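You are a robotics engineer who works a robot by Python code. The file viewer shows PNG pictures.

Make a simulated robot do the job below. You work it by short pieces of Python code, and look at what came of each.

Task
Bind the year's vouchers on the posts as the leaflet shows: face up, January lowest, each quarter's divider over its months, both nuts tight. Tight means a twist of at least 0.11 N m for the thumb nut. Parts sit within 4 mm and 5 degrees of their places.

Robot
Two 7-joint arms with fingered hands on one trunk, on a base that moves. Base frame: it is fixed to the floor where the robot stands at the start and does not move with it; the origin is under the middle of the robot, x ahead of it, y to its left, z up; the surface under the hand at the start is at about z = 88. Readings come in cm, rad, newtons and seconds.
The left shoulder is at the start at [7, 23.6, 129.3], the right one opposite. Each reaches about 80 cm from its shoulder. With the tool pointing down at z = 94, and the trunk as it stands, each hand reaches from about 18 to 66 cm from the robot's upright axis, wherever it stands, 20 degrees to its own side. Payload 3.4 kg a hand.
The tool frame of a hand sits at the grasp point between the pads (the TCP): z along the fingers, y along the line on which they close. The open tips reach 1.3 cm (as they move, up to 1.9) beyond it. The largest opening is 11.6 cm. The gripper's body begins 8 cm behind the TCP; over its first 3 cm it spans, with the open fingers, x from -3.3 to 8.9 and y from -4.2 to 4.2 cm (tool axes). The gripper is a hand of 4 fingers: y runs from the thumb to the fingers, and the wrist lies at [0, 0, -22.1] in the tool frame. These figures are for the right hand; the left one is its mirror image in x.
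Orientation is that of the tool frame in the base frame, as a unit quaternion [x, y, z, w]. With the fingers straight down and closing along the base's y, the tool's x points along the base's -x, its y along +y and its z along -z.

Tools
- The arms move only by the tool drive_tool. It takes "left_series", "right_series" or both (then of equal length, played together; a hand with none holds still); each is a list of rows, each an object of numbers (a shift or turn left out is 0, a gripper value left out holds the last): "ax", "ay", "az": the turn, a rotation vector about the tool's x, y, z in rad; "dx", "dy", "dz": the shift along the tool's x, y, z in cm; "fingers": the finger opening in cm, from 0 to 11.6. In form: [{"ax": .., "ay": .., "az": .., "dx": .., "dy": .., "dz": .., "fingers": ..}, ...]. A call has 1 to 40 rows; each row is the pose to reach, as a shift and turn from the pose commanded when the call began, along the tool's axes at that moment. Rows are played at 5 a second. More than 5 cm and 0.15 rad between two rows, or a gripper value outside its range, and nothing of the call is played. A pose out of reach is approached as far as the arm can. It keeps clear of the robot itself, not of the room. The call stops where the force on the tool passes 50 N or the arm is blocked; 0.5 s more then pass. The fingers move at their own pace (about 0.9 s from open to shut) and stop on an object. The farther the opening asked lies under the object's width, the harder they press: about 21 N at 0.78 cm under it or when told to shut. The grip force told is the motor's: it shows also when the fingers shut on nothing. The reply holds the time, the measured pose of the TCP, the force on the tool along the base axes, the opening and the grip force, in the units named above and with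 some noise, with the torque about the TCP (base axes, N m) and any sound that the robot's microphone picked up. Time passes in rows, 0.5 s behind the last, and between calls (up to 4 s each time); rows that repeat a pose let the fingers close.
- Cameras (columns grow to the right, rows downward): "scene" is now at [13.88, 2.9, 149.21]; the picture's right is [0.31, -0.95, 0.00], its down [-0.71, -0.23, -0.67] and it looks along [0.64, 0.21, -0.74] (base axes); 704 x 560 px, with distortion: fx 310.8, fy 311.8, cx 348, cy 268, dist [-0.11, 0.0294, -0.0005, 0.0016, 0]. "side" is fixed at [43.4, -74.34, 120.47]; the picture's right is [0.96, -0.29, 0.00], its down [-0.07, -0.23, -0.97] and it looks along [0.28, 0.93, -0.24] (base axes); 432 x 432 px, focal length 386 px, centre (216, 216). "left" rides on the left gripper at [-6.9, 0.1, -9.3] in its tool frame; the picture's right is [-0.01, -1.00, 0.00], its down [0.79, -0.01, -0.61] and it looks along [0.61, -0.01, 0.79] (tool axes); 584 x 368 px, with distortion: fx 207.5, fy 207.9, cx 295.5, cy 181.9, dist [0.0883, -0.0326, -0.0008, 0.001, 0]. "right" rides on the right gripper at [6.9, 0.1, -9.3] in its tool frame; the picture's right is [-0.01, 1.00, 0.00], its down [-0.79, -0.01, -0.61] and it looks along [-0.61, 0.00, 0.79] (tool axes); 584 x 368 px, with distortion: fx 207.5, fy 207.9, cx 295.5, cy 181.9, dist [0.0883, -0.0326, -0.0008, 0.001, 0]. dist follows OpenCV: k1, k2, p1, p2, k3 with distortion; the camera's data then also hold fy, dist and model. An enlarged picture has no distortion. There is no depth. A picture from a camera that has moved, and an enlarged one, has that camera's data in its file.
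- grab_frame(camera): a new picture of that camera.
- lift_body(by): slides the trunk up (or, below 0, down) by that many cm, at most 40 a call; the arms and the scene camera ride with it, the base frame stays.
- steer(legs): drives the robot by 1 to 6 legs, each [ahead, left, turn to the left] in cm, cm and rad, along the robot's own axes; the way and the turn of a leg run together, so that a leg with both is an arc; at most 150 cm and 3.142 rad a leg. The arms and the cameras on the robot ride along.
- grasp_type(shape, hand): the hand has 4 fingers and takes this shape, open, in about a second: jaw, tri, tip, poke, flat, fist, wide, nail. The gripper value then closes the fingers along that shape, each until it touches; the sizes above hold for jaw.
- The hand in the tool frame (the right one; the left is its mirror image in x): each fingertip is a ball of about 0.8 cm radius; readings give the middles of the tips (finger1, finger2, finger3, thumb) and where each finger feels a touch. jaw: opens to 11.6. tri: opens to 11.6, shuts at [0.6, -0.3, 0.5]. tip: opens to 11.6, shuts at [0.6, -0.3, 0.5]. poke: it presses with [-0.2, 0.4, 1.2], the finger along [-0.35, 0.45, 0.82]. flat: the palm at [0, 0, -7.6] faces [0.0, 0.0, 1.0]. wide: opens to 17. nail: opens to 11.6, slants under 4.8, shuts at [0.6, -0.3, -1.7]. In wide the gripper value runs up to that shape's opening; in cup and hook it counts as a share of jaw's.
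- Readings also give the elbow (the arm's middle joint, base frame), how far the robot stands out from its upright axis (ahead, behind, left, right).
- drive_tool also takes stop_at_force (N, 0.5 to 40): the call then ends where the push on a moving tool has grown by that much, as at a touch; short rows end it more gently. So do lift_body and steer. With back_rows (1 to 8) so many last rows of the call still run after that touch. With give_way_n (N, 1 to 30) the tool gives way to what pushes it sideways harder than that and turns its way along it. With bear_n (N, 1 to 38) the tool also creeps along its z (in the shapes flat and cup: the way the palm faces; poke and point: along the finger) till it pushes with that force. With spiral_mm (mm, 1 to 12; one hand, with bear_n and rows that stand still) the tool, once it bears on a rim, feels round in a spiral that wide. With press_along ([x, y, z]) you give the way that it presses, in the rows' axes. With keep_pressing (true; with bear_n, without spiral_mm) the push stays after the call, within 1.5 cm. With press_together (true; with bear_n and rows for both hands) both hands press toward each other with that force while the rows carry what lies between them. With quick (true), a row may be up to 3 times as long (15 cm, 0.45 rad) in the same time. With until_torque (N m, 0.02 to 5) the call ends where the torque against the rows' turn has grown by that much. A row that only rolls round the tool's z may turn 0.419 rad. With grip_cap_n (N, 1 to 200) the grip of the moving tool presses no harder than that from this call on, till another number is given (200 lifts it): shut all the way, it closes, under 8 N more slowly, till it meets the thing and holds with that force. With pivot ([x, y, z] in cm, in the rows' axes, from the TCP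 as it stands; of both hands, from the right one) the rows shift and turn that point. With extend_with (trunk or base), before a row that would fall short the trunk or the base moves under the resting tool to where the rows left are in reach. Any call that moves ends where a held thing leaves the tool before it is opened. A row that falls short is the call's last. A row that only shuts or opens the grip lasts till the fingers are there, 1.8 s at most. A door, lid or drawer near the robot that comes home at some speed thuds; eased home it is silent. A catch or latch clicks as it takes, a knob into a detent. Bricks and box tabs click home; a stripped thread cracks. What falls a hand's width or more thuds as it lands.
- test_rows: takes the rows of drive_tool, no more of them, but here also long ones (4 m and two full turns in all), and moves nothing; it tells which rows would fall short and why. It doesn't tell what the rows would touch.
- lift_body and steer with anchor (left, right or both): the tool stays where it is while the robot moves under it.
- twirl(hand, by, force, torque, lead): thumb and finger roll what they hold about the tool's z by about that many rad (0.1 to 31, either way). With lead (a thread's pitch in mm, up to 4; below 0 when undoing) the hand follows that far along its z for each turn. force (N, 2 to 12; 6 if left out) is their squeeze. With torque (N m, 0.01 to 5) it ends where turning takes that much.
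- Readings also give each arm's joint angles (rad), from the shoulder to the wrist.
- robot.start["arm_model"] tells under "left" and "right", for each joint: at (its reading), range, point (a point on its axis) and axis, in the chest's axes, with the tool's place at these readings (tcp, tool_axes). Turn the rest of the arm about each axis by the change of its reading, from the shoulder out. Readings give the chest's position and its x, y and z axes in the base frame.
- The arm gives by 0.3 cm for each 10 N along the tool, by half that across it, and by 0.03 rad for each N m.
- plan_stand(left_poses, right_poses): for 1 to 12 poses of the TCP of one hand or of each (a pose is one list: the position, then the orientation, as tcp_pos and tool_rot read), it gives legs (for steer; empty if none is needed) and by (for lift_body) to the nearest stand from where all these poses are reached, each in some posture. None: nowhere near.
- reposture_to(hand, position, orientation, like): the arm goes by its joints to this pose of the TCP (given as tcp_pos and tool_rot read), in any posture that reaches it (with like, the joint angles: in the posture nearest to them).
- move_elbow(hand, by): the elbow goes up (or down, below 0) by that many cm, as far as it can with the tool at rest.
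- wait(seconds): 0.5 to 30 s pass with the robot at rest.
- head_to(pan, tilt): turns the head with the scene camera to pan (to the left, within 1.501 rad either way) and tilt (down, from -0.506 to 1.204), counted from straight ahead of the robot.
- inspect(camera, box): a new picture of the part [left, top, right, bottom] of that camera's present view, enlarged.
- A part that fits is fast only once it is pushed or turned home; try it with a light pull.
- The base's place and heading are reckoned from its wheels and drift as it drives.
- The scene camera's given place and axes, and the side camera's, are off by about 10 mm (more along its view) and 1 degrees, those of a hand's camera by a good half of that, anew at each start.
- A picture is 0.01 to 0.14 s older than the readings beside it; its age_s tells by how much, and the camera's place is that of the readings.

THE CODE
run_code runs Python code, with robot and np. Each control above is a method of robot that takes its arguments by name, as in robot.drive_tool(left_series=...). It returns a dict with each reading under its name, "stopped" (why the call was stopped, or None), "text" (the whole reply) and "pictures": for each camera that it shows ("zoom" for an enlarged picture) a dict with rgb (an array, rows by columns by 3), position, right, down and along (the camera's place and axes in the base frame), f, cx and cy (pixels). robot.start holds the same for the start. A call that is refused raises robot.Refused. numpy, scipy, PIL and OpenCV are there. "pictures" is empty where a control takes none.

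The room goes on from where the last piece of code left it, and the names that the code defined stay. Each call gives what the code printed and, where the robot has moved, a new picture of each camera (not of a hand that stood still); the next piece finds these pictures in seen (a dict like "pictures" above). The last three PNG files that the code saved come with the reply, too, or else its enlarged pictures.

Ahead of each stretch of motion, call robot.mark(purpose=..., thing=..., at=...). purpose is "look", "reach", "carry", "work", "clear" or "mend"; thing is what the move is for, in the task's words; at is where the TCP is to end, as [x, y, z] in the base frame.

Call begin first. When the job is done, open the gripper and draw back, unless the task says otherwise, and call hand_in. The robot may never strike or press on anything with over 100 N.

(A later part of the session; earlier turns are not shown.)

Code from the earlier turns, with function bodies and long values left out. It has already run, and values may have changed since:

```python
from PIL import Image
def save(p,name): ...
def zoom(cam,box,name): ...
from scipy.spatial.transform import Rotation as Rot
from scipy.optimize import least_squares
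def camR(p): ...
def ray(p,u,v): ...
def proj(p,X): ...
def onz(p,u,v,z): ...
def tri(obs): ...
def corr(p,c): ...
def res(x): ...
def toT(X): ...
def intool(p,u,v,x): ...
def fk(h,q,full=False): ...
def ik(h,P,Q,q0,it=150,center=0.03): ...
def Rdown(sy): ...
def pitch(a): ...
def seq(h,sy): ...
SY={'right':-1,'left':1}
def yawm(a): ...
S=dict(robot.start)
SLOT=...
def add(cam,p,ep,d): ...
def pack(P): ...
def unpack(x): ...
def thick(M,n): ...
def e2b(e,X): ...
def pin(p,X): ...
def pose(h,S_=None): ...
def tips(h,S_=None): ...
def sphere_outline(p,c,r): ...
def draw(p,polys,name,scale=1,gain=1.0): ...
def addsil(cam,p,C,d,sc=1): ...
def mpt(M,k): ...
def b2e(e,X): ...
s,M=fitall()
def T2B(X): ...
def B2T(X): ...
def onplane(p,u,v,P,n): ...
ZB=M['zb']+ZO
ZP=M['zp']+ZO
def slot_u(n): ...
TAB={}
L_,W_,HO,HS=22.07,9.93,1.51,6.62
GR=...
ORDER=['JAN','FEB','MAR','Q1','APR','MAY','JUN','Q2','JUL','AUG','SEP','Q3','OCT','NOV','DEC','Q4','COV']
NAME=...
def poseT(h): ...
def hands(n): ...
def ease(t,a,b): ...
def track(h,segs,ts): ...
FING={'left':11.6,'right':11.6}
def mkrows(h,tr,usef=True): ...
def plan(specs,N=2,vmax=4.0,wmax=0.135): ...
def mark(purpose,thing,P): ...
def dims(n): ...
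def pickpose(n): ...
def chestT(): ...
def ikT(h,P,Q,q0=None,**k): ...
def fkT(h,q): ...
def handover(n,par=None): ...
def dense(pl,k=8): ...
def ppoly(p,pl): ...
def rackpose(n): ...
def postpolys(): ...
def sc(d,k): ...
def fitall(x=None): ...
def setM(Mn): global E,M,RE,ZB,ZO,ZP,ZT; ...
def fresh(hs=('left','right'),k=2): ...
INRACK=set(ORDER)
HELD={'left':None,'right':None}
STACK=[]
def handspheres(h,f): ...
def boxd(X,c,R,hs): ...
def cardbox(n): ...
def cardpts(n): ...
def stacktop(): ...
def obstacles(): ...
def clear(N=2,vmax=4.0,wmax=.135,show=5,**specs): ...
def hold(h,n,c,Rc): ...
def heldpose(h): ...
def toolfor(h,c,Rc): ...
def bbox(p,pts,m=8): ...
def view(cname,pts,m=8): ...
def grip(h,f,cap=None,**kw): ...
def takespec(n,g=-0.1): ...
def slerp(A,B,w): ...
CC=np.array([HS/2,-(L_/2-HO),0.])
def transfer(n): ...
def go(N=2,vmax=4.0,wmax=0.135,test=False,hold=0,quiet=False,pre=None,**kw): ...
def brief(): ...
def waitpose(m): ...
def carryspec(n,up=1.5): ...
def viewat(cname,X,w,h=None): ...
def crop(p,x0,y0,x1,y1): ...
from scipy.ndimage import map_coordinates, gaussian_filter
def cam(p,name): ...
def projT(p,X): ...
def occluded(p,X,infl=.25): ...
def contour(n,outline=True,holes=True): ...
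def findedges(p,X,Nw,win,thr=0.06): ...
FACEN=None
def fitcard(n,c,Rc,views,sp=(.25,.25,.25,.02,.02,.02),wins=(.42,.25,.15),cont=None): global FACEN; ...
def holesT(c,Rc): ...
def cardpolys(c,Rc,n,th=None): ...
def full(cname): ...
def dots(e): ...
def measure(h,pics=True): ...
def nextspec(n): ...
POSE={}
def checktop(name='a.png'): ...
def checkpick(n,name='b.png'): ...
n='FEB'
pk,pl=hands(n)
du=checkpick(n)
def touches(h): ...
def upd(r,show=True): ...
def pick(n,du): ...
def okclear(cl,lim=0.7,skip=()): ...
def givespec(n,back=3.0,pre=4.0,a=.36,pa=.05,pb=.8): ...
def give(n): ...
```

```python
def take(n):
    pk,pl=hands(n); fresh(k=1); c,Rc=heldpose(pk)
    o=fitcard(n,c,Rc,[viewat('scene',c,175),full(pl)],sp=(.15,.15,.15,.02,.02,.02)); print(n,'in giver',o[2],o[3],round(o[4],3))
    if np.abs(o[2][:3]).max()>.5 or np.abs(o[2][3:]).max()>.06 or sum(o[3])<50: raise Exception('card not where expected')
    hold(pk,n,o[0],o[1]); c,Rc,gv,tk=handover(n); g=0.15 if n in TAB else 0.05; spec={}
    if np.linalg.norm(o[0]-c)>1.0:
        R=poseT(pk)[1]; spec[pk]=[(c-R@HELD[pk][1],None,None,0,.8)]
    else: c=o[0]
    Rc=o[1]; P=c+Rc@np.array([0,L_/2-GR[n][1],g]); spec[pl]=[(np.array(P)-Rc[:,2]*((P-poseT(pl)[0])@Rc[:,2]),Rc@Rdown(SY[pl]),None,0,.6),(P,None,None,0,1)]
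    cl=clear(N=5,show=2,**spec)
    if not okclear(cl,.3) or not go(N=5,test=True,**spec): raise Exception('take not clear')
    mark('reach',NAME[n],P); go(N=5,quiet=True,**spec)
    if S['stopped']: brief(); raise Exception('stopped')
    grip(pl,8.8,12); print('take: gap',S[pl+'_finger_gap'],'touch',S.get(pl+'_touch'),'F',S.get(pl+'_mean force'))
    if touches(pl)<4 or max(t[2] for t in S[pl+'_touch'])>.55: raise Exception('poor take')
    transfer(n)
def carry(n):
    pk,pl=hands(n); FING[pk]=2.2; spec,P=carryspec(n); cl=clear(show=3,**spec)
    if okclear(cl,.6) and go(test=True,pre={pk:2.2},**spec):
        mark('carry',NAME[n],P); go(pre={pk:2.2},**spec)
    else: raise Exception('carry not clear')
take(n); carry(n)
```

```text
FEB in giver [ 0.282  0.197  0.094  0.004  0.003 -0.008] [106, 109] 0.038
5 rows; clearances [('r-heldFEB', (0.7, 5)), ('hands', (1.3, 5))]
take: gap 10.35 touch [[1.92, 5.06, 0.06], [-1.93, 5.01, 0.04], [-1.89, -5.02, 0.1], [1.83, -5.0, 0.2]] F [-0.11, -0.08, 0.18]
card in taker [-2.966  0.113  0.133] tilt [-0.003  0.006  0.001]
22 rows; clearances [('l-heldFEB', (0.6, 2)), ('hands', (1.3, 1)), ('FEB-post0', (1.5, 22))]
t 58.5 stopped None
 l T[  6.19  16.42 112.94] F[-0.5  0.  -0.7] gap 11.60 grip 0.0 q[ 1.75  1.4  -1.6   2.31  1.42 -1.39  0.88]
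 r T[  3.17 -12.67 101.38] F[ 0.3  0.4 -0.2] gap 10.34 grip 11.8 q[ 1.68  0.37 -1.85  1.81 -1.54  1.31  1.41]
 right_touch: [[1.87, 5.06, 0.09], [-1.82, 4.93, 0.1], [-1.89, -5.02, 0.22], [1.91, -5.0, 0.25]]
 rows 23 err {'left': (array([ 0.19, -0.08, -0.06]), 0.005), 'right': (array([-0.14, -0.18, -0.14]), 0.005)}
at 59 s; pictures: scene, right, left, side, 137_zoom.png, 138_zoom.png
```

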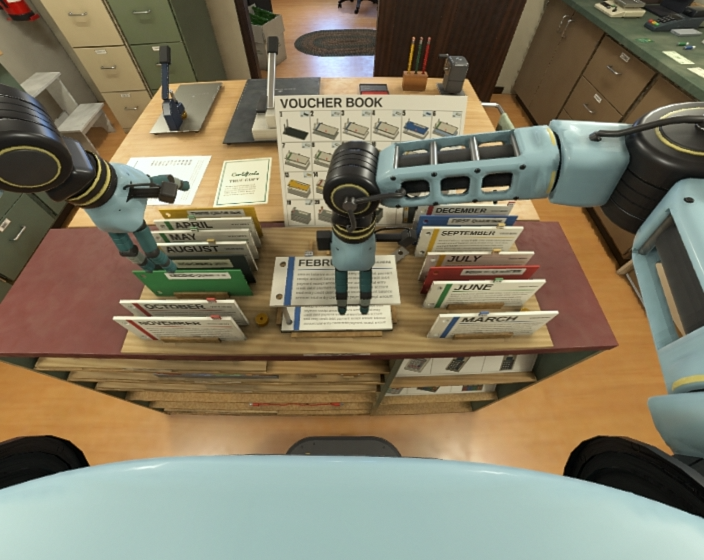

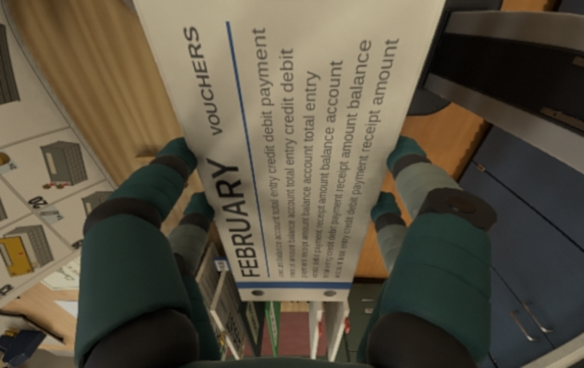

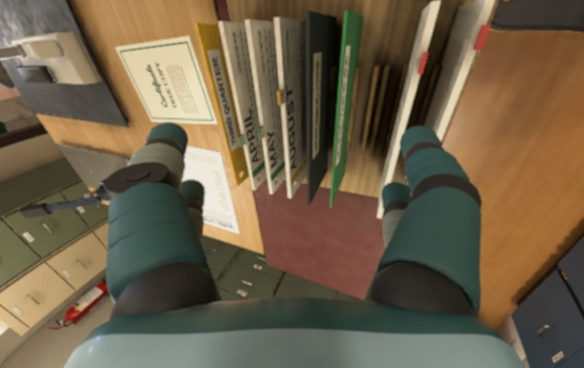

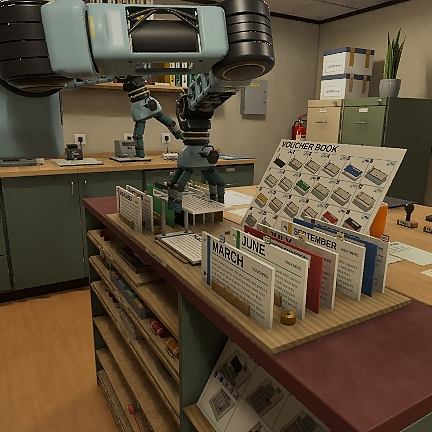

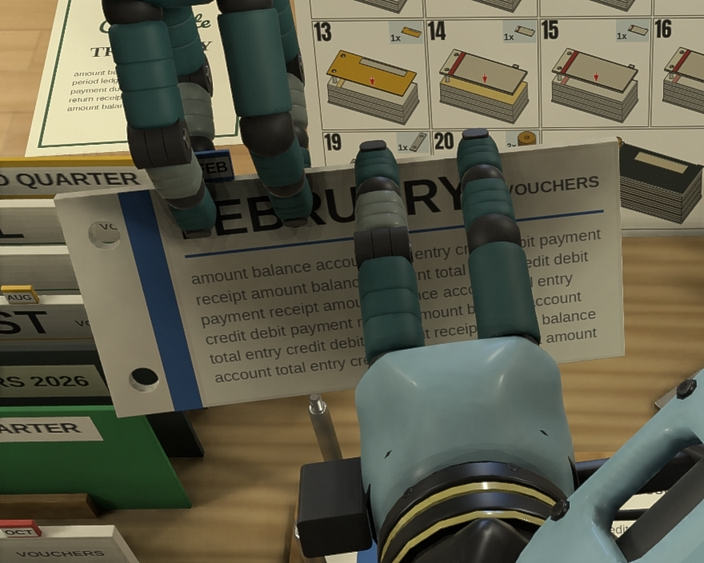

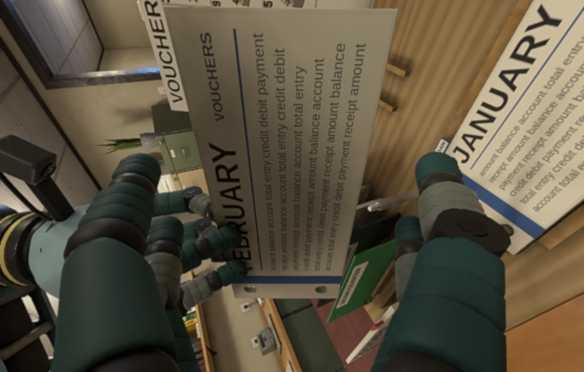

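```python
def fitcard(n,c,Rc,views,sp=(.25,.25,.25,.02,.02,.02),wins=(.42,.25,.15),cont=None):
    global FACEN
    P,Nn,K=cont or contour(n); x=np.zeros(6); sp=np.array(sp)
    def ps(x): return c+Rc@x[:3],Rc@Rot.from_rotvec(x[3:]).as_matrix()
    for win in wins:
        cc,RR=ps(x); FACEN=RR[:,2]; ed=[findedges(p,P@RR.T+cc,Nn@RR.T,win) for p in views]
        def rs(x):
            cc,RR=ps(x); r=[]
            for p,e in zip(views,ed):
                if e: i=[a[0] for a in e]; r.append(((projT(p,P[i]@RR.T+cc)-np.array([a[1] for a in e]))*np.array([a[2] for a in e])).sum(1)/np.array([a[3] for a in e])/.05)
            r=np.concatenate(r) if r else np.zeros(0)
            return np.r_[np.sign(r)*np.sqrt(np.log1p(r*r))*.5,x/sp]
        s_=least_squares(rs,x); x=s_.x
    return (*ps(x),x,[len(e) for e in ed],np.median(np.abs(s_.fun[:-6]))*.1,ed)
o=measure(pl,2)
fresh(k=1); c,Rc=heldpose(pl)
for nm,vs in (('scene+side',[viewat('scene',c,165),viewat('side',c,72)]),('hand',[full(pl)])):
    o2=fitcard(n,c,Rc,vs); print(nm,o2[2],o2[3],round(o2[4],3),holesT(o2[0],o2[1]).ravel())
```

```text
FEB fit [-0.079 -0.08  -0.339 -0.004 -0.008 -0.001] [90, 117, 63, 114] 0.024 
 holes [ -0.027   0.025 100.755   6.593   0.016 100.823] rot [-0.01  -0.01  -0.001]
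scene+side [-0.195 -0.13  -0.186  0.009 -0.004  0.004] [118, 46] 0.017 [ -0.193  -0.041 101.047   6.427  -0.017 101.087]
hand [ 0.047 -0.215 -0.183 -0.001 -0.001 -0.004] [120] 0.024 [  0.124  -0.1   100.962   6.744  -0.128 100.98 ]
at 59 s; pictures: a.png, b.png
```

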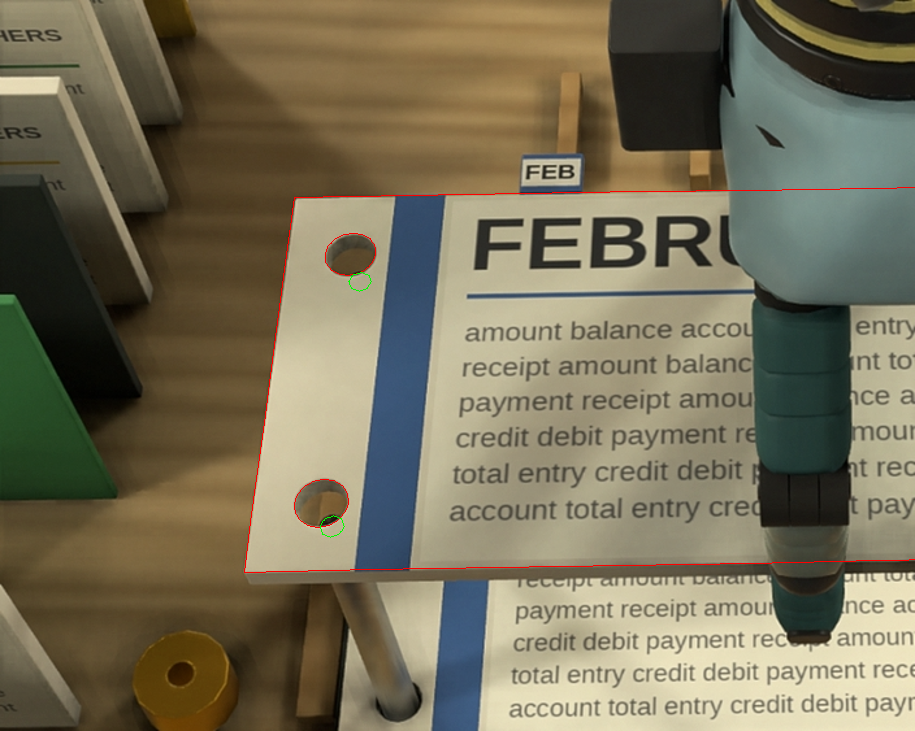

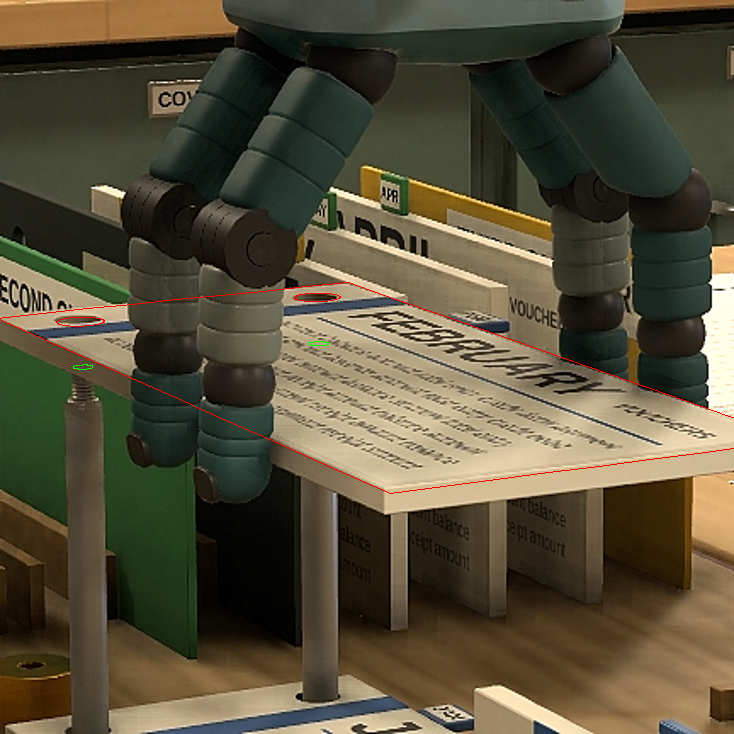

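```python
def measure(h,pics=1):
    fresh(k=1); n=HELD[h][0]; c,Rc=heldpose(h)
    qa=viewat('scene',c+[0,6.5,0],117); qb=viewat('scene',c,165); qs=viewat('side',c+[0,-1,0],72)
    o=fitcard(n,c,Rc,[qa,qb,qs,qs],sp=(.2,.25,.25,.02,.02,.02)); print(n,'fit',o[2],o[3],round(o[4],3),'\n holes',holesT(o[0],o[1]).ravel(),'rot',Rot.from_matrix(o[1]).as_rotvec())
    if pics:
        pls=cardpolys(o[0],o[1],n); pls=[pls[0]]+pls[2:]
        draw(qa,[(ppoly(qa,x),'red') for x in pls]+[(ppoly(qa,x),'lime') for x in postpolys()[:2]],'a.png',1,1.2)
        draw(qs,[(ppoly(qs,x),'red') for x in pls]+[(ppoly(qs,x),'lime') for x in postpolys()[:2]],'b.png',1.3,1.5)
        im=Image.new('RGB',(400+561,563)); im.paste(Image.open('a.png').crop((130,0,530,563)),(0,0)); im.paste(Image.open('b.png'),(400,0))
        import os; os.remove('a.png'); os.remove('b.png'); im.save('m.png')
    return o
o=measure(pl,0); hold(pl,n,o[0],o[1])
P1_,Q=toolfor(pl,CC+[0,0,ZP+.8],np.eye(3)); P2_,Q=toolfor(pl,CC+[0,0,ZP-.45],np.eye(3))
mark('carry',NAME[n],P2_)
go(N=4,stop_at_force=3,**{pl:[(P1_,Q,None,0,.5),(P2_,None,None,.4,1)]})
o=measure(pl)
```

```text
FEB fit [-0.248 -0.16  -0.115  0.012  0.004  0.005] [90, 117, 43, 43] 0.02 
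 holes [ -0.255  -0.073 101.169   6.365  -0.043 101.156] rot [0.006 0.002 0.005]
t 59.9 stopped None
 l T[  6.19  16.41 112.95] F[-0.4 -0.  -0.7] gap 11.60 grip 0.0 q[ 1.75  1.4  -1.6   2.31  1.42 -1.39  0.88]
 r T[  3.36 -12.54  99.63] F[-0.8  0.6  0.1] gap 10.34 grip 11.8 q[ 1.65  0.35 -1.87  1.78 -1.56  1.29  1.41]
 right_touch: [[1.86, 5.06, 0.13], [-1.85, 5.01, 0.12], [-1.89, -5.09, 0.07], [1.78, -5.01, 0.24]]
 rows 4 err {'right': (array([-0.19, -0.21, -0.09]), 0.007)}
FEB fit [ 0.192  0.232 -0.028 -0.006 -0.009 -0.009] [90, 115, 65, 65] 0.013 
 holes [ 0.194  0.152 99.194  6.814  0.078 99.218] rot [-0.004 -0.004 -0.011]
at 60 s; pictures: scene, right, side, m.png
```

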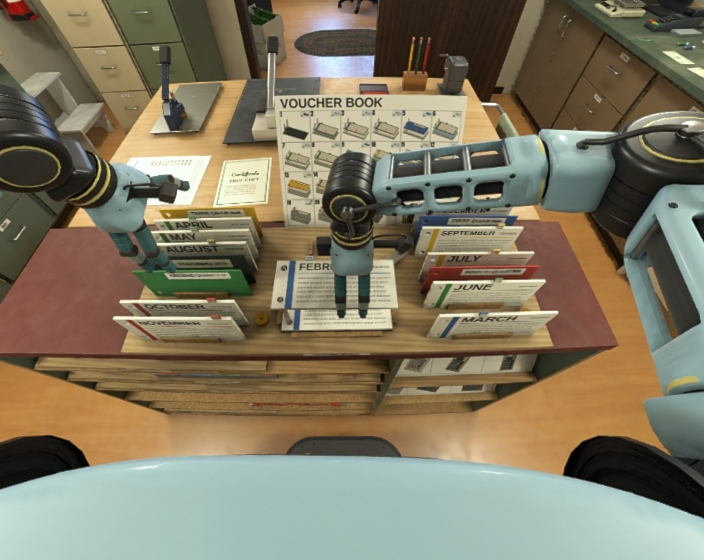

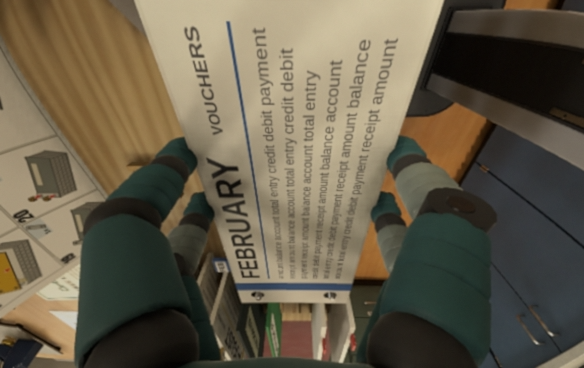

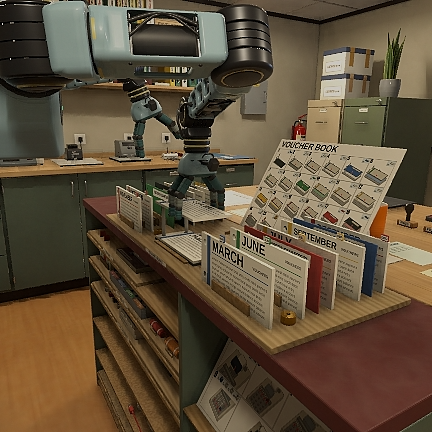

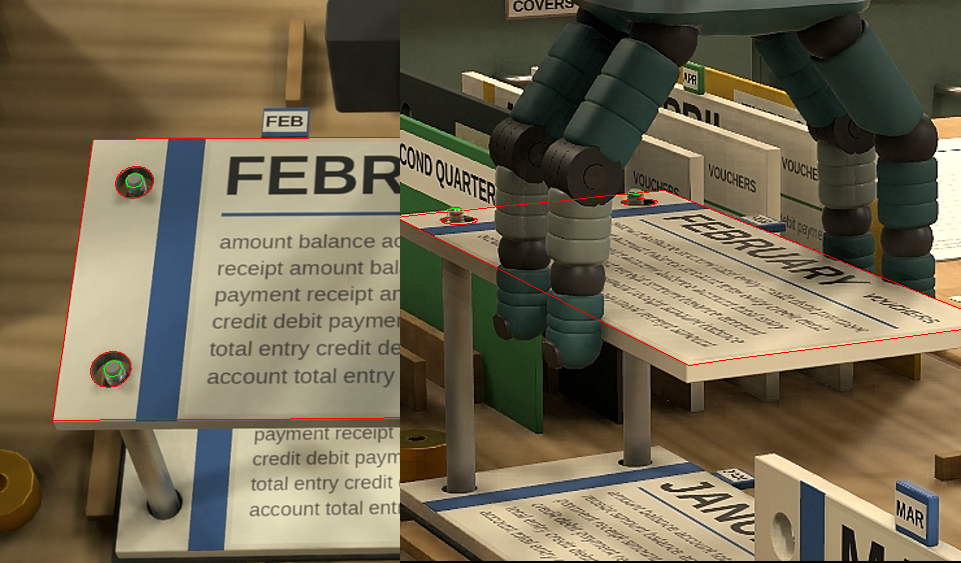

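```python
def calibhand(h,n,c,Rc,sp=(.15,.1,.1,.003,.003,.003)):
    global FACEN
    raw=robot.inspect(camera=h,box=[120,0,470,330])['pictures']['zoom']; P,Nn,K=contour(n); X=P@Rc.T+c; FACEN=Rc[:,2]; x=np.zeros(6); sp=np.array(sp)
    for win in (.35,.2,.12):
        q=corr(raw,M[h]+x); e=findedges(q,X,Nn@Rc.T,win); i=[a[0] for a in e]
        def rs(x):
            r=((projT(corr(raw,M[h]+x),X[i])-np.array([a[1] for a in e]))*np.array([a[2] for a in e])).sum(1)/np.array([a[3] for a in e])/.05
            return np.r_[np.sign(r)*np.sqrt(np.log1p(r*r))*.5,x/sp]
        s_=least_squares(rs,x); x=s_.x
    print(h,'camera change',x,len(e),np.median(np.abs(s_.fun[:-6]))*.1); return x
dx=calibhand('right',n,o[0],o[1]); M['right']=M['right']+dx
def measure(h,pics=1):
    fresh(k=1); n=HELD[h][0]; c,Rc=heldpose(h)
    qa=viewat('scene',c+[0,6.5,0],117); qb=viewat('scene',c,165); qs=viewat('side',c+[0,-1,0],72); qh=full(h)
    o1=fitcard(n,c,Rc,[qa,qb,qh],sp=(.15,.25,.25,.02,.02,.02))
    o=fitcard(n,o1[0],o1[1],[qa,qb,qh,qs],sp=(.15,.25,.25,.02,.02,.02),wins=(.18,.12))
    print(n,'fit',o1[2],o[2][:3],o[3],round(o[4],3),'\n holes',holesT(o[0],o[1]).ravel(),'rot',Rot.from_matrix(o[1]).as_rotvec())
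    if pics:
        pls=cardpolys(o[0],o[1],n); pls=[pls[0]]+pls[2:]
        draw(qa,[(ppoly(qa,x),'red') for x in pls]+[(ppoly(qa,x),'lime') for x in postpolys()[:2]],'a.png',1,1.2)
        draw(qs,[(ppoly(qs,x),'red') for x in pls]+[(ppoly(qs,x),'lime') for x in postpolys()[:2]],'b.png',1.3,1.5)
        im=Image.new('RGB',(400+561,563)); im.paste(Image.open('a.png').crop((130,0,530,563)),(0,0)); im.paste(Image.open('b.png'),(400,0))
        import os; os.remove('a.png'); os.remove('b.png'); im.save('m.png')
    return o
hold(pl,n,o[0],o[1]); o=measure(pl,0); hold(pl,n,o[0],o[1]); print(HELD[pl][1])
def lower(n):
    pk,pl=hands(n); z0=heldpose(pl)[0][2]; P,Q=toolfor(pl,CC+[0,0,stacktop()+thick(M,n)/2+.08],np.eye(3)); P[2]=max(P[2],91.45); p=poseT(pl)[0]; d=p[2]-P[2]
    mark('carry',NAME[n],P); N=int(max(5,d/.9+2))
    go(N=N,stop_at_force=3.5,**{pl:[(np.r_[P[:2],p[2]],Q,None,0,1.6/N),(P,None,None,.7/N,1)]})
    return P
P=lower(n)
```

```text
right camera change [0.085 0.04  0.008 0.    0.001 0.   ] 121 0.023255563890658314
FEB fit [-0.003 -0.001  0.004 -0.    -0.003 -0.   ] [ 0.001 -0.    -0.004] [90, 115, 121, 64] 0.016 
 holes [ 0.189  0.15  99.193  6.809  0.078 99.223] rot [-0.004 -0.004 -0.011]
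[-3.038  0.058  0.274]
t 63.9 stopped None
 l T[  6.2   16.36 112.93] F[ 0.   0.  -0.5] gap 11.60 grip 0.1 q[ 1.74  1.39 -1.6   2.32  1.4  -1.38  0.89]
 r T[  3.27 -12.61  91.66] F[-0.6  0.6  0. ] gap 10.34 grip 12.5 q[ 1.49  0.3  -1.98  1.67 -1.7   1.16  1.4 ]
 right_touch: [[1.94, 5.03, 0.04], [-1.82, 4.98, 0.12], [-1.9, -5.02, 0.18], [1.9, -5.0, 0.23]]
 rows 10 err {'right': (array([-0.11, -0.05,  0.21]), 0.003)}
at 64 s; pictures: scene, right, side, 187_zoom.png, 189_zoom.png, 190_zoom.png
```

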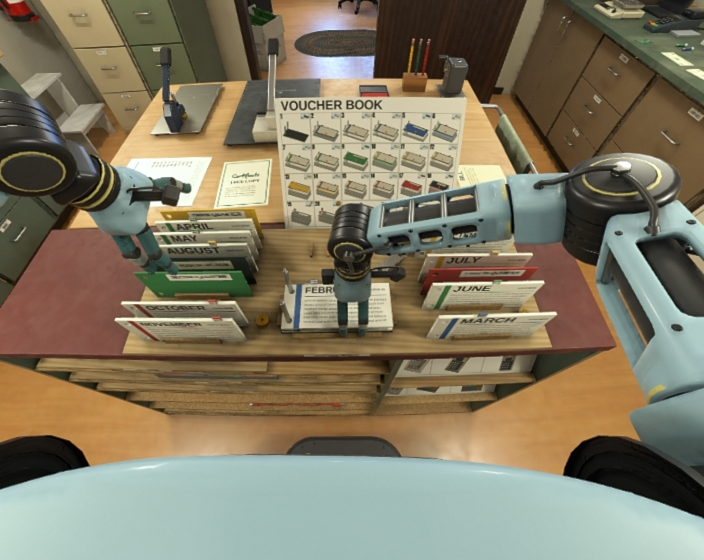

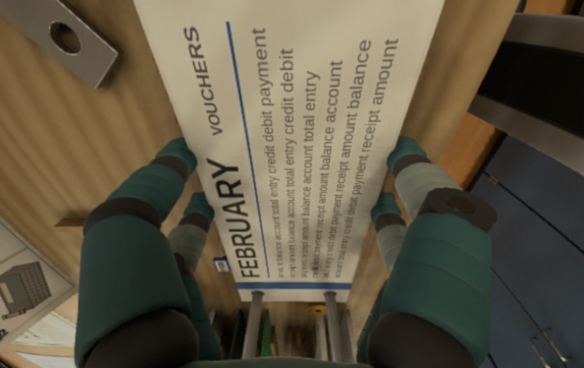

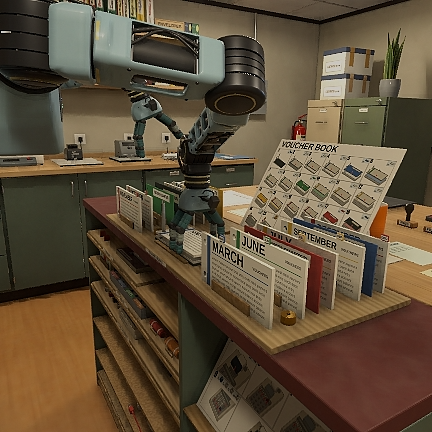

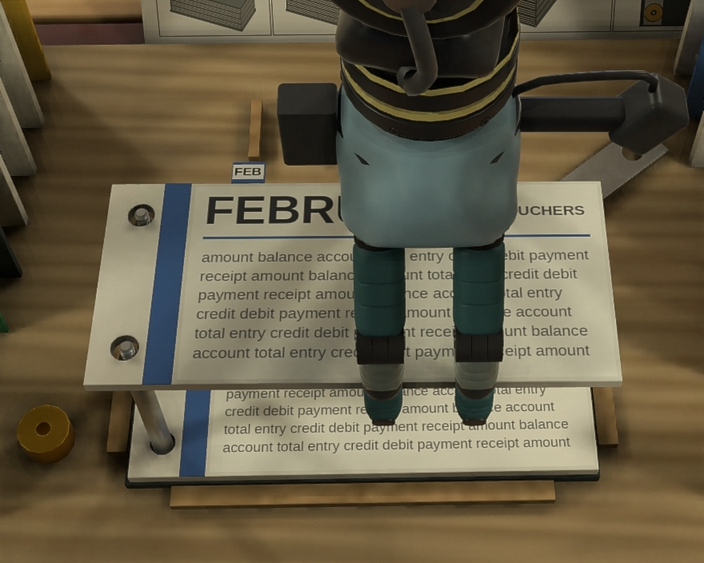

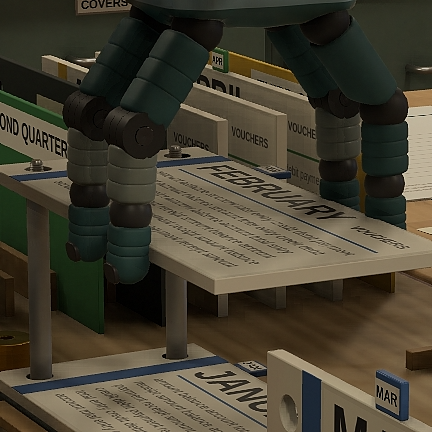

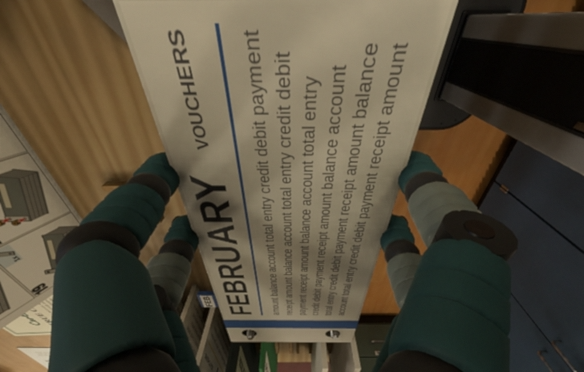

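```python
def release(n):
    pk,pl=hands(n); mark('clear',NAME[n],poseT(pl)[0]); grip(pl,11.6); HELD[pl]=None; STACK.append(n)
    ex=[l for l in S['text'].split('\n') if 'sound' in l or 'heard' in l or 'thud' in l]
    if ex: print(ex)
def onward(n):
    spec,Pn,m=nextspec(n); cl=clear(show=3,**spec)
    if okclear(cl,.5,skip=('board','stack')) and go(test=True,**spec): mark('reach',NAME[m],Pn); go(**spec)
    else: raise Exception('way not clear')
def both(a,b,name='m.png'):
    import os
    A,B=Image.open(a),Image.open(b); im=Image.new('RGB',(A.width+B.width,max(A.height,B.height))); im.paste(A,(0,0)); im.paste(B,(A.width,0)); os.remove(a); os.remove(b); im.save(name)
def checks(m):
    checktop('a.png'); Image.open('a.png').crop((0,40,704,480)).save('a.png'); du=checkpick(m,'b.png'); Image.open('b.png').crop((230,0,530,440)).save('b.png'); both('a.png','b.png'); return du
release(n); onward(n); n='MAR'; du=checks(n)
```

```text
16 rows; clearances [('r-MARtab', (0.9, 16)), ('r-stack', (1.0, 1)), ('r-MAR', (1.7, 16))]
t 68.8 stopped None
 l T[  6.35  16.42 113.03] F[-0.1  0.5 -0.8] gap 11.60 grip 0.0 q[ 1.73  1.39 -1.61  2.31  1.4  -1.37  0.89]
 r T[ -2.95 -34.88 101.75] F[ 0.2 -1.2 -0.5] gap 1.23 grip 0.1 q[ 1.7   1.28 -1.94  2.31 -1.7   1.37  1.03]
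 rows 16 err {'right': (array([ 0.22, -0.35, -0.08]), 0.004)}
FEB on stack: off [-0.018 -0.064  0.047 -0.004 -0.013 -0.003] [130, 103] 0.018 holes [ 0.011 -0.054  6.631 -0.074]
MAR top edge off model by 0.07; TCP off card by 0.21
at 69 s; pictures: scene, right, side, m.png
```

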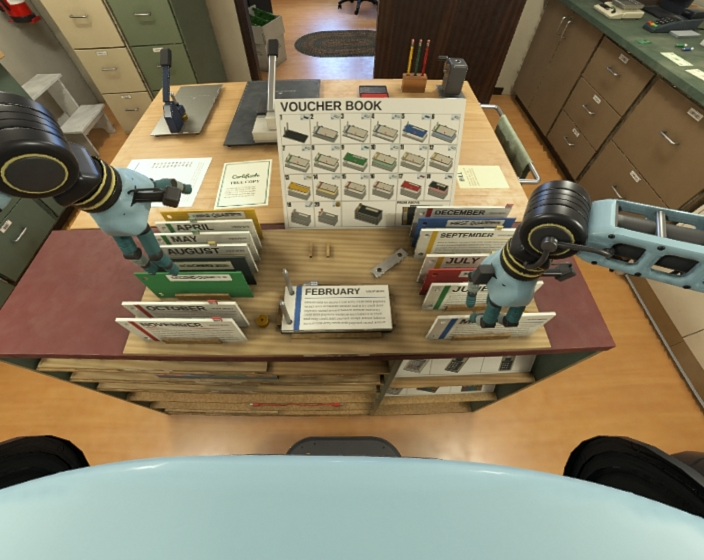

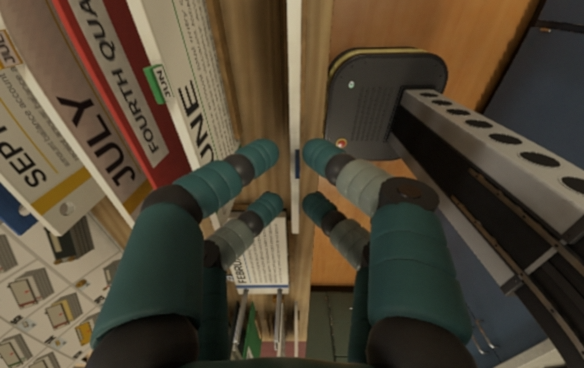

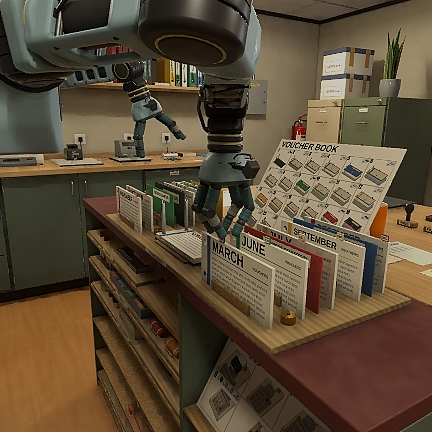

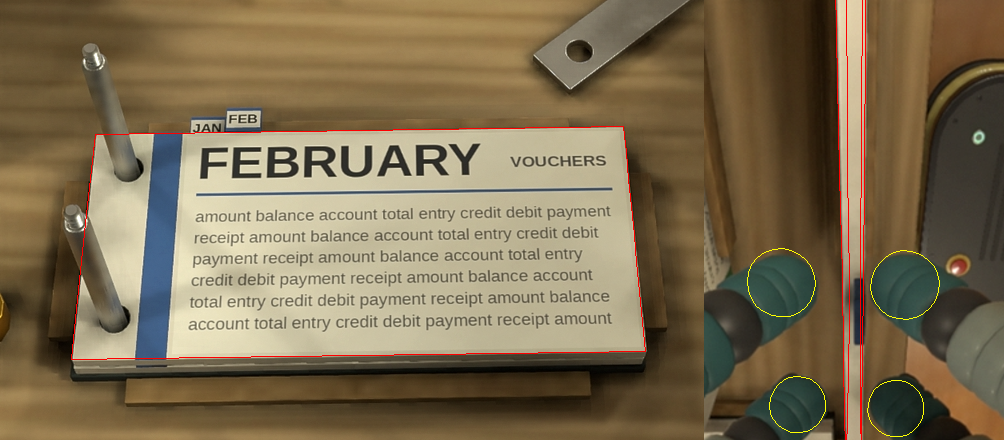

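```python
def take(n):
    pk,pl=hands(n); fresh(k=1); c,Rc=heldpose(pk)
    o=fitcard(n,c,Rc,[viewat('scene',c,175),full(pl)],sp=(.15,.15,.012,.002,.005,.02)); print(n,'in giver',o[2],o[3],round(o[4],3))
    if np.abs(o[2][:3]).max()>.5 or np.abs(o[2][3:]).max()>.06 or sum(o[3])<50: raise Exception('card not where expected')
    hold(pk,n,o[0],o[1]); c,Rc,gv,tk=handover(n); g=0.12 if n in TAB else 0.0; spec={}
    if np.linalg.norm(o[0]-c)>1.0:
        R=poseT(pk)[1]; spec[pk]=[(c-R@HELD[pk][1],None,None,0,.8)]
    else: c=o[0]
    Rc=o[1]; P=c+Rc@np.array([0,L_/2-GR[n][1],g]); spec[pl]=[(np.array(P)-Rc[:,2]*((P-poseT(pl)[0])@Rc[:,2]),Rc@Rdown(SY[pl]),None,0,.6),(P,None,None,0,1)]
    cl=clear(N=5,show=2,**spec)
    if not okclear(cl,.3) or not go(N=5,test=True,**spec): raise Exception('take not clear')
    mark('reach',NAME[n],P); go(N=5,quiet=True,**spec)
    if S['stopped']: brief(); raise Exception('stopped')
    grip(pl,8.8,12); print('take: gap',S[pl+'_finger_gap'],'touch',S.get(pl+'_touch'),'F',S.get(pl+'_mean force'))
    if touches(pl)<4 or max(t[2] for t in S[pl+'_touch'])>.55: raise Exception('poor take')
    transfer(n)
pick(n,du); give(n)
```

```text
pinch: gap 0.27 touch [[1.88, 0.33, 0.42], [-1.88, 0.27, 0.33], [-1.85, -0.3, 0.41], [1.94, -0.27, 0.4]] mean F [-0.01, -0.07, 0.22]
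20 rows; clearances [('hands', (0.5, 15)), ('MAR-JUNtab', (1.5, 12)), ('MAR-JUN', (2.6, 12))]
TIGHT {'hands': (0.5, 15)}
20 rows; clearances [('hands', (-0.7, 14)), ('MAR-JUNtab', (1.5, 12)), ('MAR-JUN', (2.6, 12))]
TIGHT {'hands': (-0.7, 14)}
20 rows; clearances [('hands', (-0.6, 14)), ('MAR-JUNtab', (1.5, 12)), ('MAR-JUN', (2.6, 12))]
TIGHT {'hands': (-0.6, 14)}
20 rows; clearances [('hands', (-0.2, 14)), ('MAR-JUNtab', (1.4, 12)), ('MAR-JUN', (2.4, 12))]
TIGHT {'hands': (-0.2, 14)}
Traceback (most recent call last):
  File "code45", line 18, in <module>
    pick(n,du); give(n)
                ~~~~^^^
  File "code39", line 14, in give
    raise Exception('no clear way')
Exception: no clear way
at 72 s; pictures: scene, right, side
```

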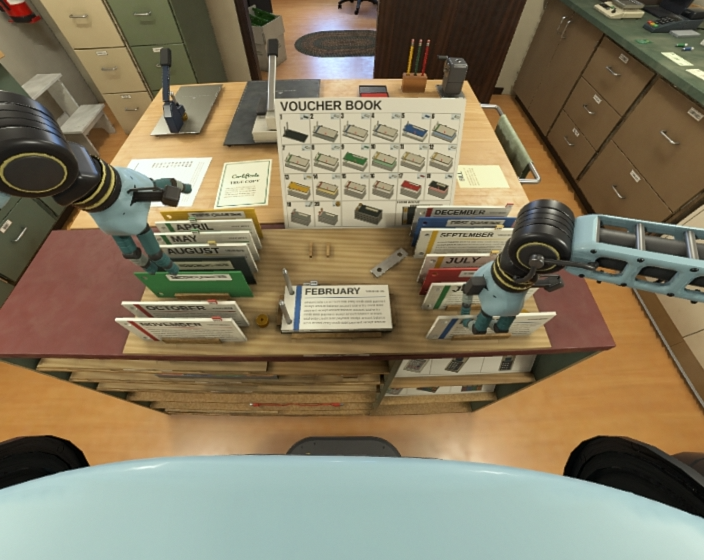

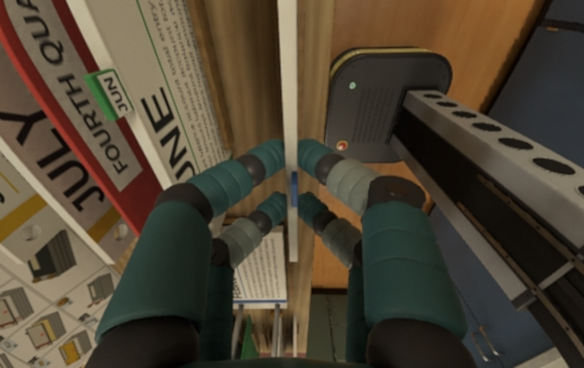

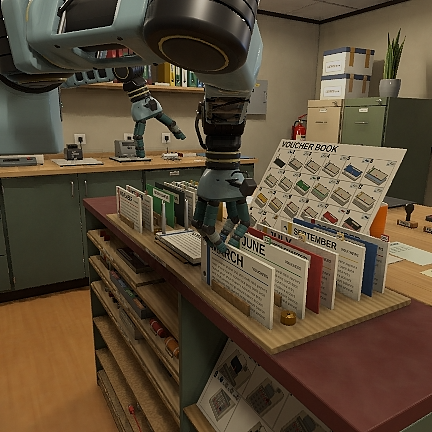

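```python
import itertools, io, contextlib
def givespec(n,back=3.0,pre=4.0,a=.36,a2=.36,pa=.05,pb=.8,ra=.35,rb=.95):
    pk,pl=hands(n); c,Rc,gv,tk=handover(n); gv=toolfor(pk,c-back*Rc[:,2],Rc); p0=poseT(pk)[0]; p1=poseT(pl)[0]
    A=[(np.r_[p0[:2],p0[2]+13],None,None,0,.45)]
    if p0[0]<gv[0][0]-4: A+=[(np.r_[gv[0][0],p0[1],p0[2]+13],None,None,a,.75)]
    A+=[(None,gv[1],None,a,1),(gv[0],None,None,a2,1)]; P=tk[0]-pre*tk[1][:,2]
    return {pk:A,pl:[(np.array([p1[0],P[1],p1[2]]),None,11.6,pa,pb),(P,tk[1],None,ra,rb)]},gv
def silent(f,*a,**k):
    with contextlib.redirect_stdout(io.StringIO()): return f(*a,**k)
def give(n):
    pk,pl=hands(n); cross=(pk=='right')==(GR[n][0]<GR[n][1]); fresh(k=1); c=[]
    for (back,pre),a2,(pa,pb,ra,rb) in itertools.product([(3,4),(3.5,4.5)] if cross else [(0,4),(2,4)],(.36,.48),((.05,.8,.35,.95),(0,.65,.2,.8),(.05,.8,.25,.85),(.15,.95,.35,1),(0,.55,.15,.7))):
        spec,gv=givespec(n,back,pre,a2=a2,pa=pa,pb=pb,ra=ra,rb=rb); cl=silent(clear,N=18,**spec); K=len(plan(spec,18)[pk])
        m=min(v[0] for k,v in cl.items() if not any(k==pk[0]+'-'+x or k==pk[0]+'-'+x+'tab' for x in ORDER))
        if m>=1.1: c.append((K+back*.5-2*min(m,2),m,K,spec,gv,(back,pre,a2,pa,pb,ra,rb)))
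    c.sort(key=lambda x:x[0])
    for _,m,K,spec,gv,par in c[:10]:
        if silent(go,N=18,test=True,**spec):
            print('give',par,'clearance',m); mark('carry',NAME[n],gv[0]); go(N=18,**spec); return
    raise Exception('no clear way %d'%len(c))
give(n)
```

```text
give (3, 4, 0.48, 0, 0.65, 0.2, 0.8) clearance 1.6
t 76.9 stopped None
 l T[  2.46 -14.95 110.11] F[-0.8  0.2 -0.3] gap 11.60 grip 0.0 q[ 1.67  0.09 -1.98  2.27  0.4  -1.76  2.09]
 r T[ 11.98 -10.02 111.66] F[ 0.6 -0.2 -0.9] gap 0.37 grip 14.9 q[ 1.67 -0.05 -1.73  0.68 -1.02  1.81  0.95]
 right_touch: [[1.93, 0.33, 0.34], [-1.83, 0.35, 0.42], [-1.89, -0.28, 0.36], [1.83, -0.26, 0.36]]
 rows 20 err {'left': (array([ 0.09,  0.21, -0.14]), 0.005), 'right': (array([-0.03, -0.03,  0.22]), 0.005)}
at 77 s; pictures: scene, right, left, side
```

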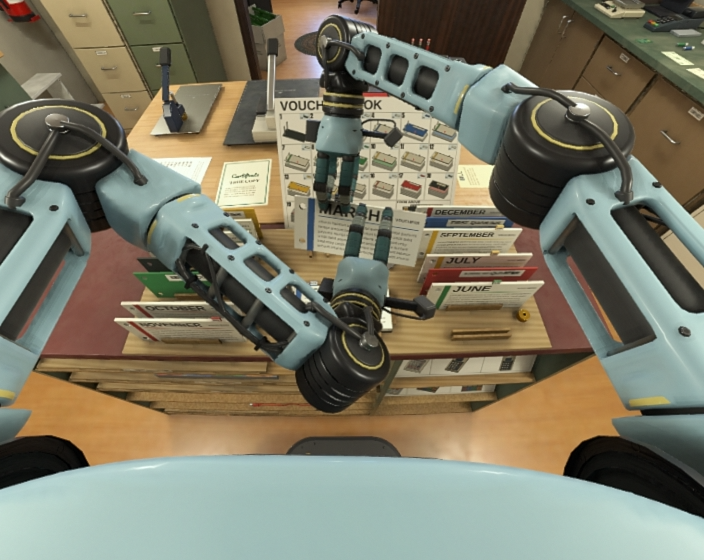

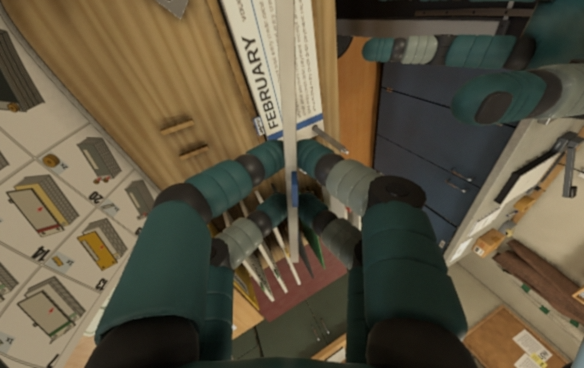

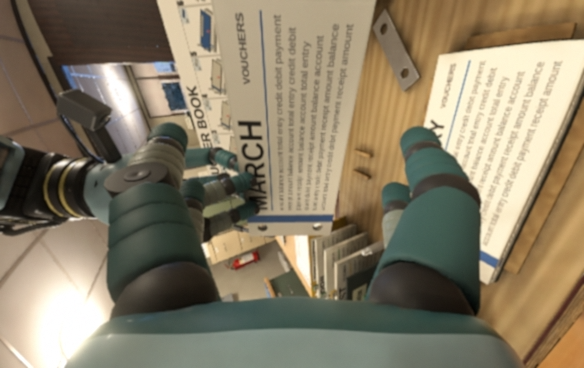

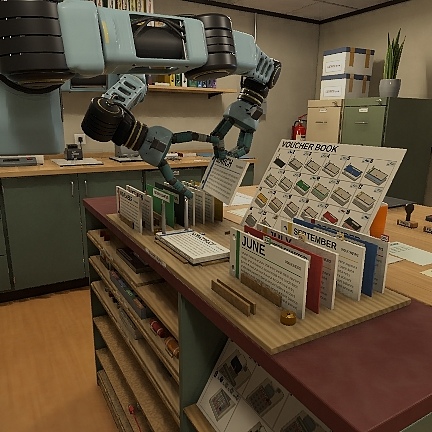

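```python
take(n); carry(n); o=measure(hands(n)[1])
```

```text
MAR in giver [ 0.114  0.157 -0.001  0.    -0.009 -0.005] [112, 114] 0.032
5 rows; clearances [('l-heldMAR', (0.7, 5)), ('hands', (1.4, 2))]
take: gap 10.3 touch [[-1.85, 5.05, 0.13], [1.9, 4.99, -0.07], [1.98, -5.06, 0.0], [-1.92, -5.02, 0.18]] F [-0.2, -0.12, 0.14]
card in taker [2.946 0.055 0.13 ] tilt [ 0.001 -0.001  0.007]
22 rows; clearances [('r-heldMAR', (0.8, 1)), ('MAR-post0', (1.5, 22)), ('MAR-post6', (1.5, 22))]
t 85.6 stopped None
 l T[  3.53 -12.48 101.5 ] F[0.6 0.4 0. ] gap 10.29 grip 12.1 q[ 1.48  0.24 -1.66  1.67  1.46 -1.47  1.45]
 r T[ 19.95 -34.5  101.91] F[0.1 0.7 0.5] gap 1.35 grip 0.0 q[ 1.64  0.61 -1.88  1.19 -1.41  1.34  0.54]
 left_touch: [[-1.9, 4.92, 0.02], [1.89, 4.95, -0.01], [1.87, -5.02, 0.06], [-1.91, -5.07, 0.17]]
 rows 23 err {'left': (array([ 0.22, -0.01, -0.01]), 0.004), 'right': (array([-0.05,  0.03,  0.08]), 0.003)}
MAR fit [ 0.063 -0.092  0.055 -0.002 -0.027  0.009] [ 0.037  0.039 -0.078] [90, 115, 45, 47] 0.021 
 holes [  0.22   -0.078 101.133   6.836  -0.054 101.342] rot [-0.013 -0.032  0.003]
at 86 s; pictures: scene, right, left, side, m.png
```

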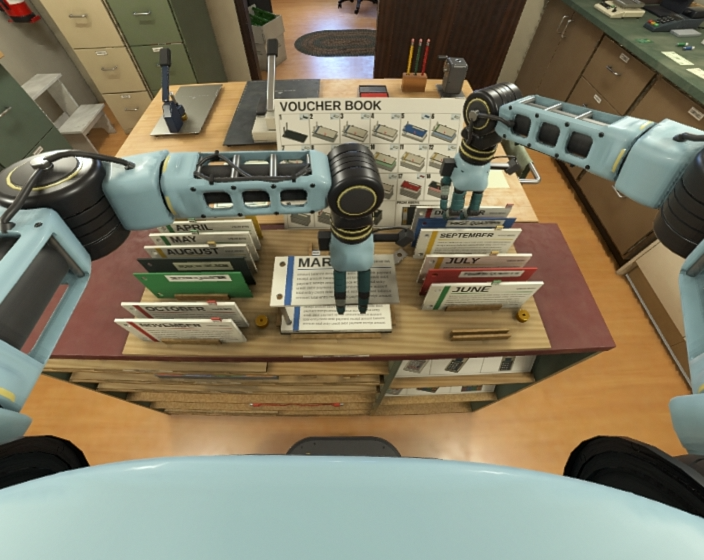

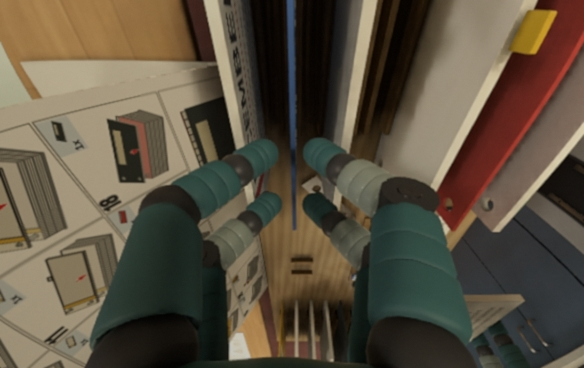

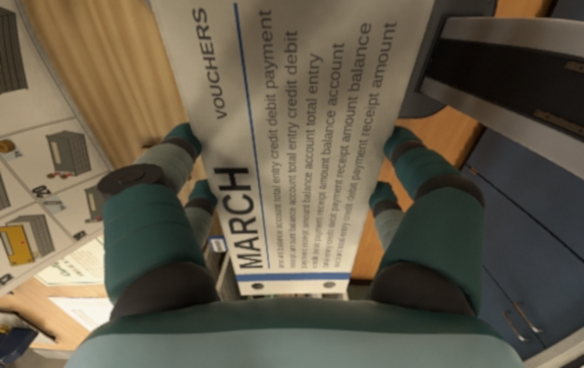

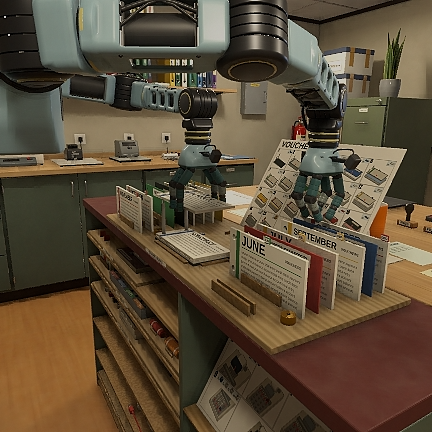

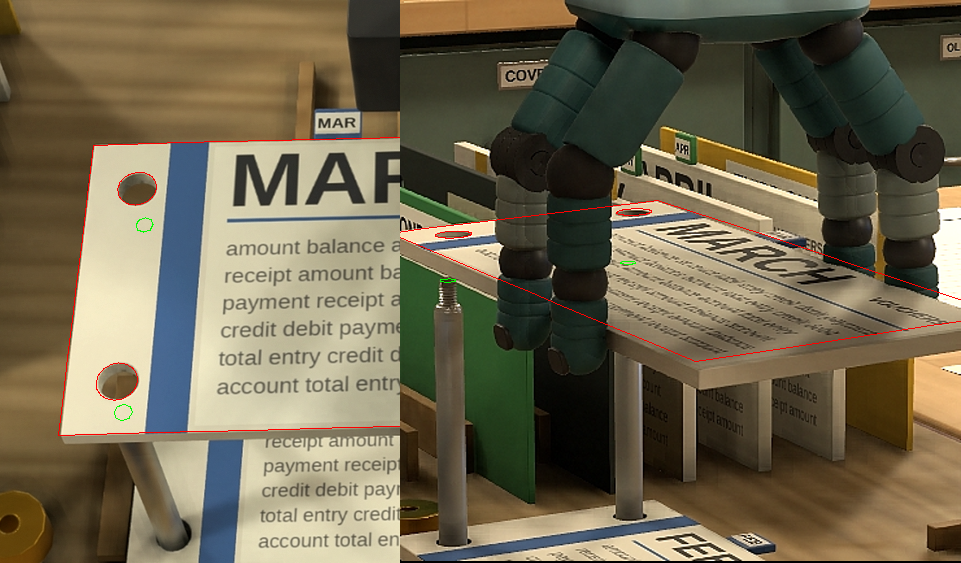

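```python
def aim(n,o):
    pl=hands(n)[1]; R=poseT(pl)[1]@Rdown(SY[pl]).T; yaw=Rot.from_matrix(R.T@o[1]).as_rotvec()[2]; Rc=R@yawm(yaw)
    hm=holesT(o[0],o[1]).mean(0); hold(pl,n,hm-Rc@np.array([0,L_/2-HO,0]),Rc)
def lower(n):
    pk,pl=hands(n); P,Q=toolfor(pl,CC+[0,0,stacktop()+thick(M,n)/2+.05],np.eye(3)); P[2]=max(P[2],91.45); p=poseT(pl)[0]; d=p[2]-P[2]
    mark('carry',NAME[n],P); N=int(max(5,d/.9+2))
    go(N=N,stop_at_force=3.5,**{pl:[(np.r_[P[:2],p[2]],Q,None,0,1.5/N),(P,None,None,.3/N,1)]})
    if S['stopped'] and poseT(pl)[0][2]-P[2]>.45: raise Exception('stopped high')
    return P
def rise_and_pick(n,m,du):
    pk,pl=hands(m); P,Q=pickpose(m); P[0]+=du; fresh(k=1); p=poseT(pk)[0]; p2,R2=poseT(pl); c,Rc,gv,tk=handover(m)
    up=np.array([p2[0]+1,p2[1],110.]); spec={pk:[(np.r_[P[:2],p[2]],Q,None,0,.5),(P,None,None,.2,1)],pl:[(np.r_[p2[:2],110.],None,None,0,1),(up,None,None,.5,1)]}
    cl=clear(N=6,show=3,**spec)
    if not go(N=6,test=True,**spec): raise Exception('short')
    mark('reach',NAME[m],P); go(N=6,quiet=True,**spec)
    if S['stopped'] or np.abs(np.array(S[pk+'_ft_force'])).max()>4: brief(); raise Exception('contact on the way down')
    pinch(m)
def pinch(n):
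    pk=hands(n)[0]; grip(pk,0,15); print('pinch: gap',S[pk+'_finger_gap'],'touch',S.get(pk+'_touch'),'mean F',S.get(pk+'_mean force'))
    fresh([pk],1); c0,R0=rackpose(n); c0[0]=poseT(pk)[0][0]; hold(pk,n,c0,R0); INRACK.discard(n)
    if touches(pk)<4: raise Exception('not all fingers touch')
o=measure('left',0); aim(n,o); m='Q1'; du=checkpick(m,'b.png')
lower(n); release(n); rise_and_pick(n,m,du); n=m; checktop('a.png'); both('a.png','b.png')
```

```text
MAR fit [ 0.063 -0.092  0.055 -0.002 -0.027  0.009] [ 0.038  0.04  -0.08 ] [90, 115, 44, 47] 0.021 
 holes [  0.223  -0.077 101.128   6.839  -0.053 101.337] rot [-0.013 -0.032  0.003]
Q1 top edge off model by -0.15; TCP off card by 0.08
t 90.4 stopped None
 l T[  3.25 -12.51  91.55] F[-0.6  1.1  0.1] gap 10.29 grip 12.2 q[ 1.32  0.19 -1.79  1.55  1.32 -1.3   1.42]
 r T[ 19.92 -34.51 101.91] F[-1.2 -0.   0.6] gap 1.35 grip 0.1 q[ 1.64  0.61 -1.88  1.19 -1.41  1.34  0.54]
 left_touch: [[-1.88, 4.99, 0.04], [1.86, 4.92, -0.01], [1.88, -4.98, 0.11], [-1.88, -4.92, 0.18]]
 rows 13 err {'left': (array([ 0.06, -0.09,  0.1 ]), 0.003)}
8 rows; clearances [('r-SEP', (0.1, 8)), ('r-DEC', (0.3, 8)), ('r-Q1', (0.3, 6))]
pinch: gap 0.15 touch [[1.9, 0.13, 0.42], [-1.95, 0.12, 0.38], [-1.88, -0.18, 0.33], [1.89, -0.18, 0.4]] mean F [-0.03, 0.26, 0.28]
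MAR on stack: off [-0.023 -0.015  0.045 -0.002 -0.008  0.003] [118, 119] 0.017 holes [-0.052 -0.025  6.568 -0.004]
at 95 s; pictures: scene, right, left, side, m.png
```

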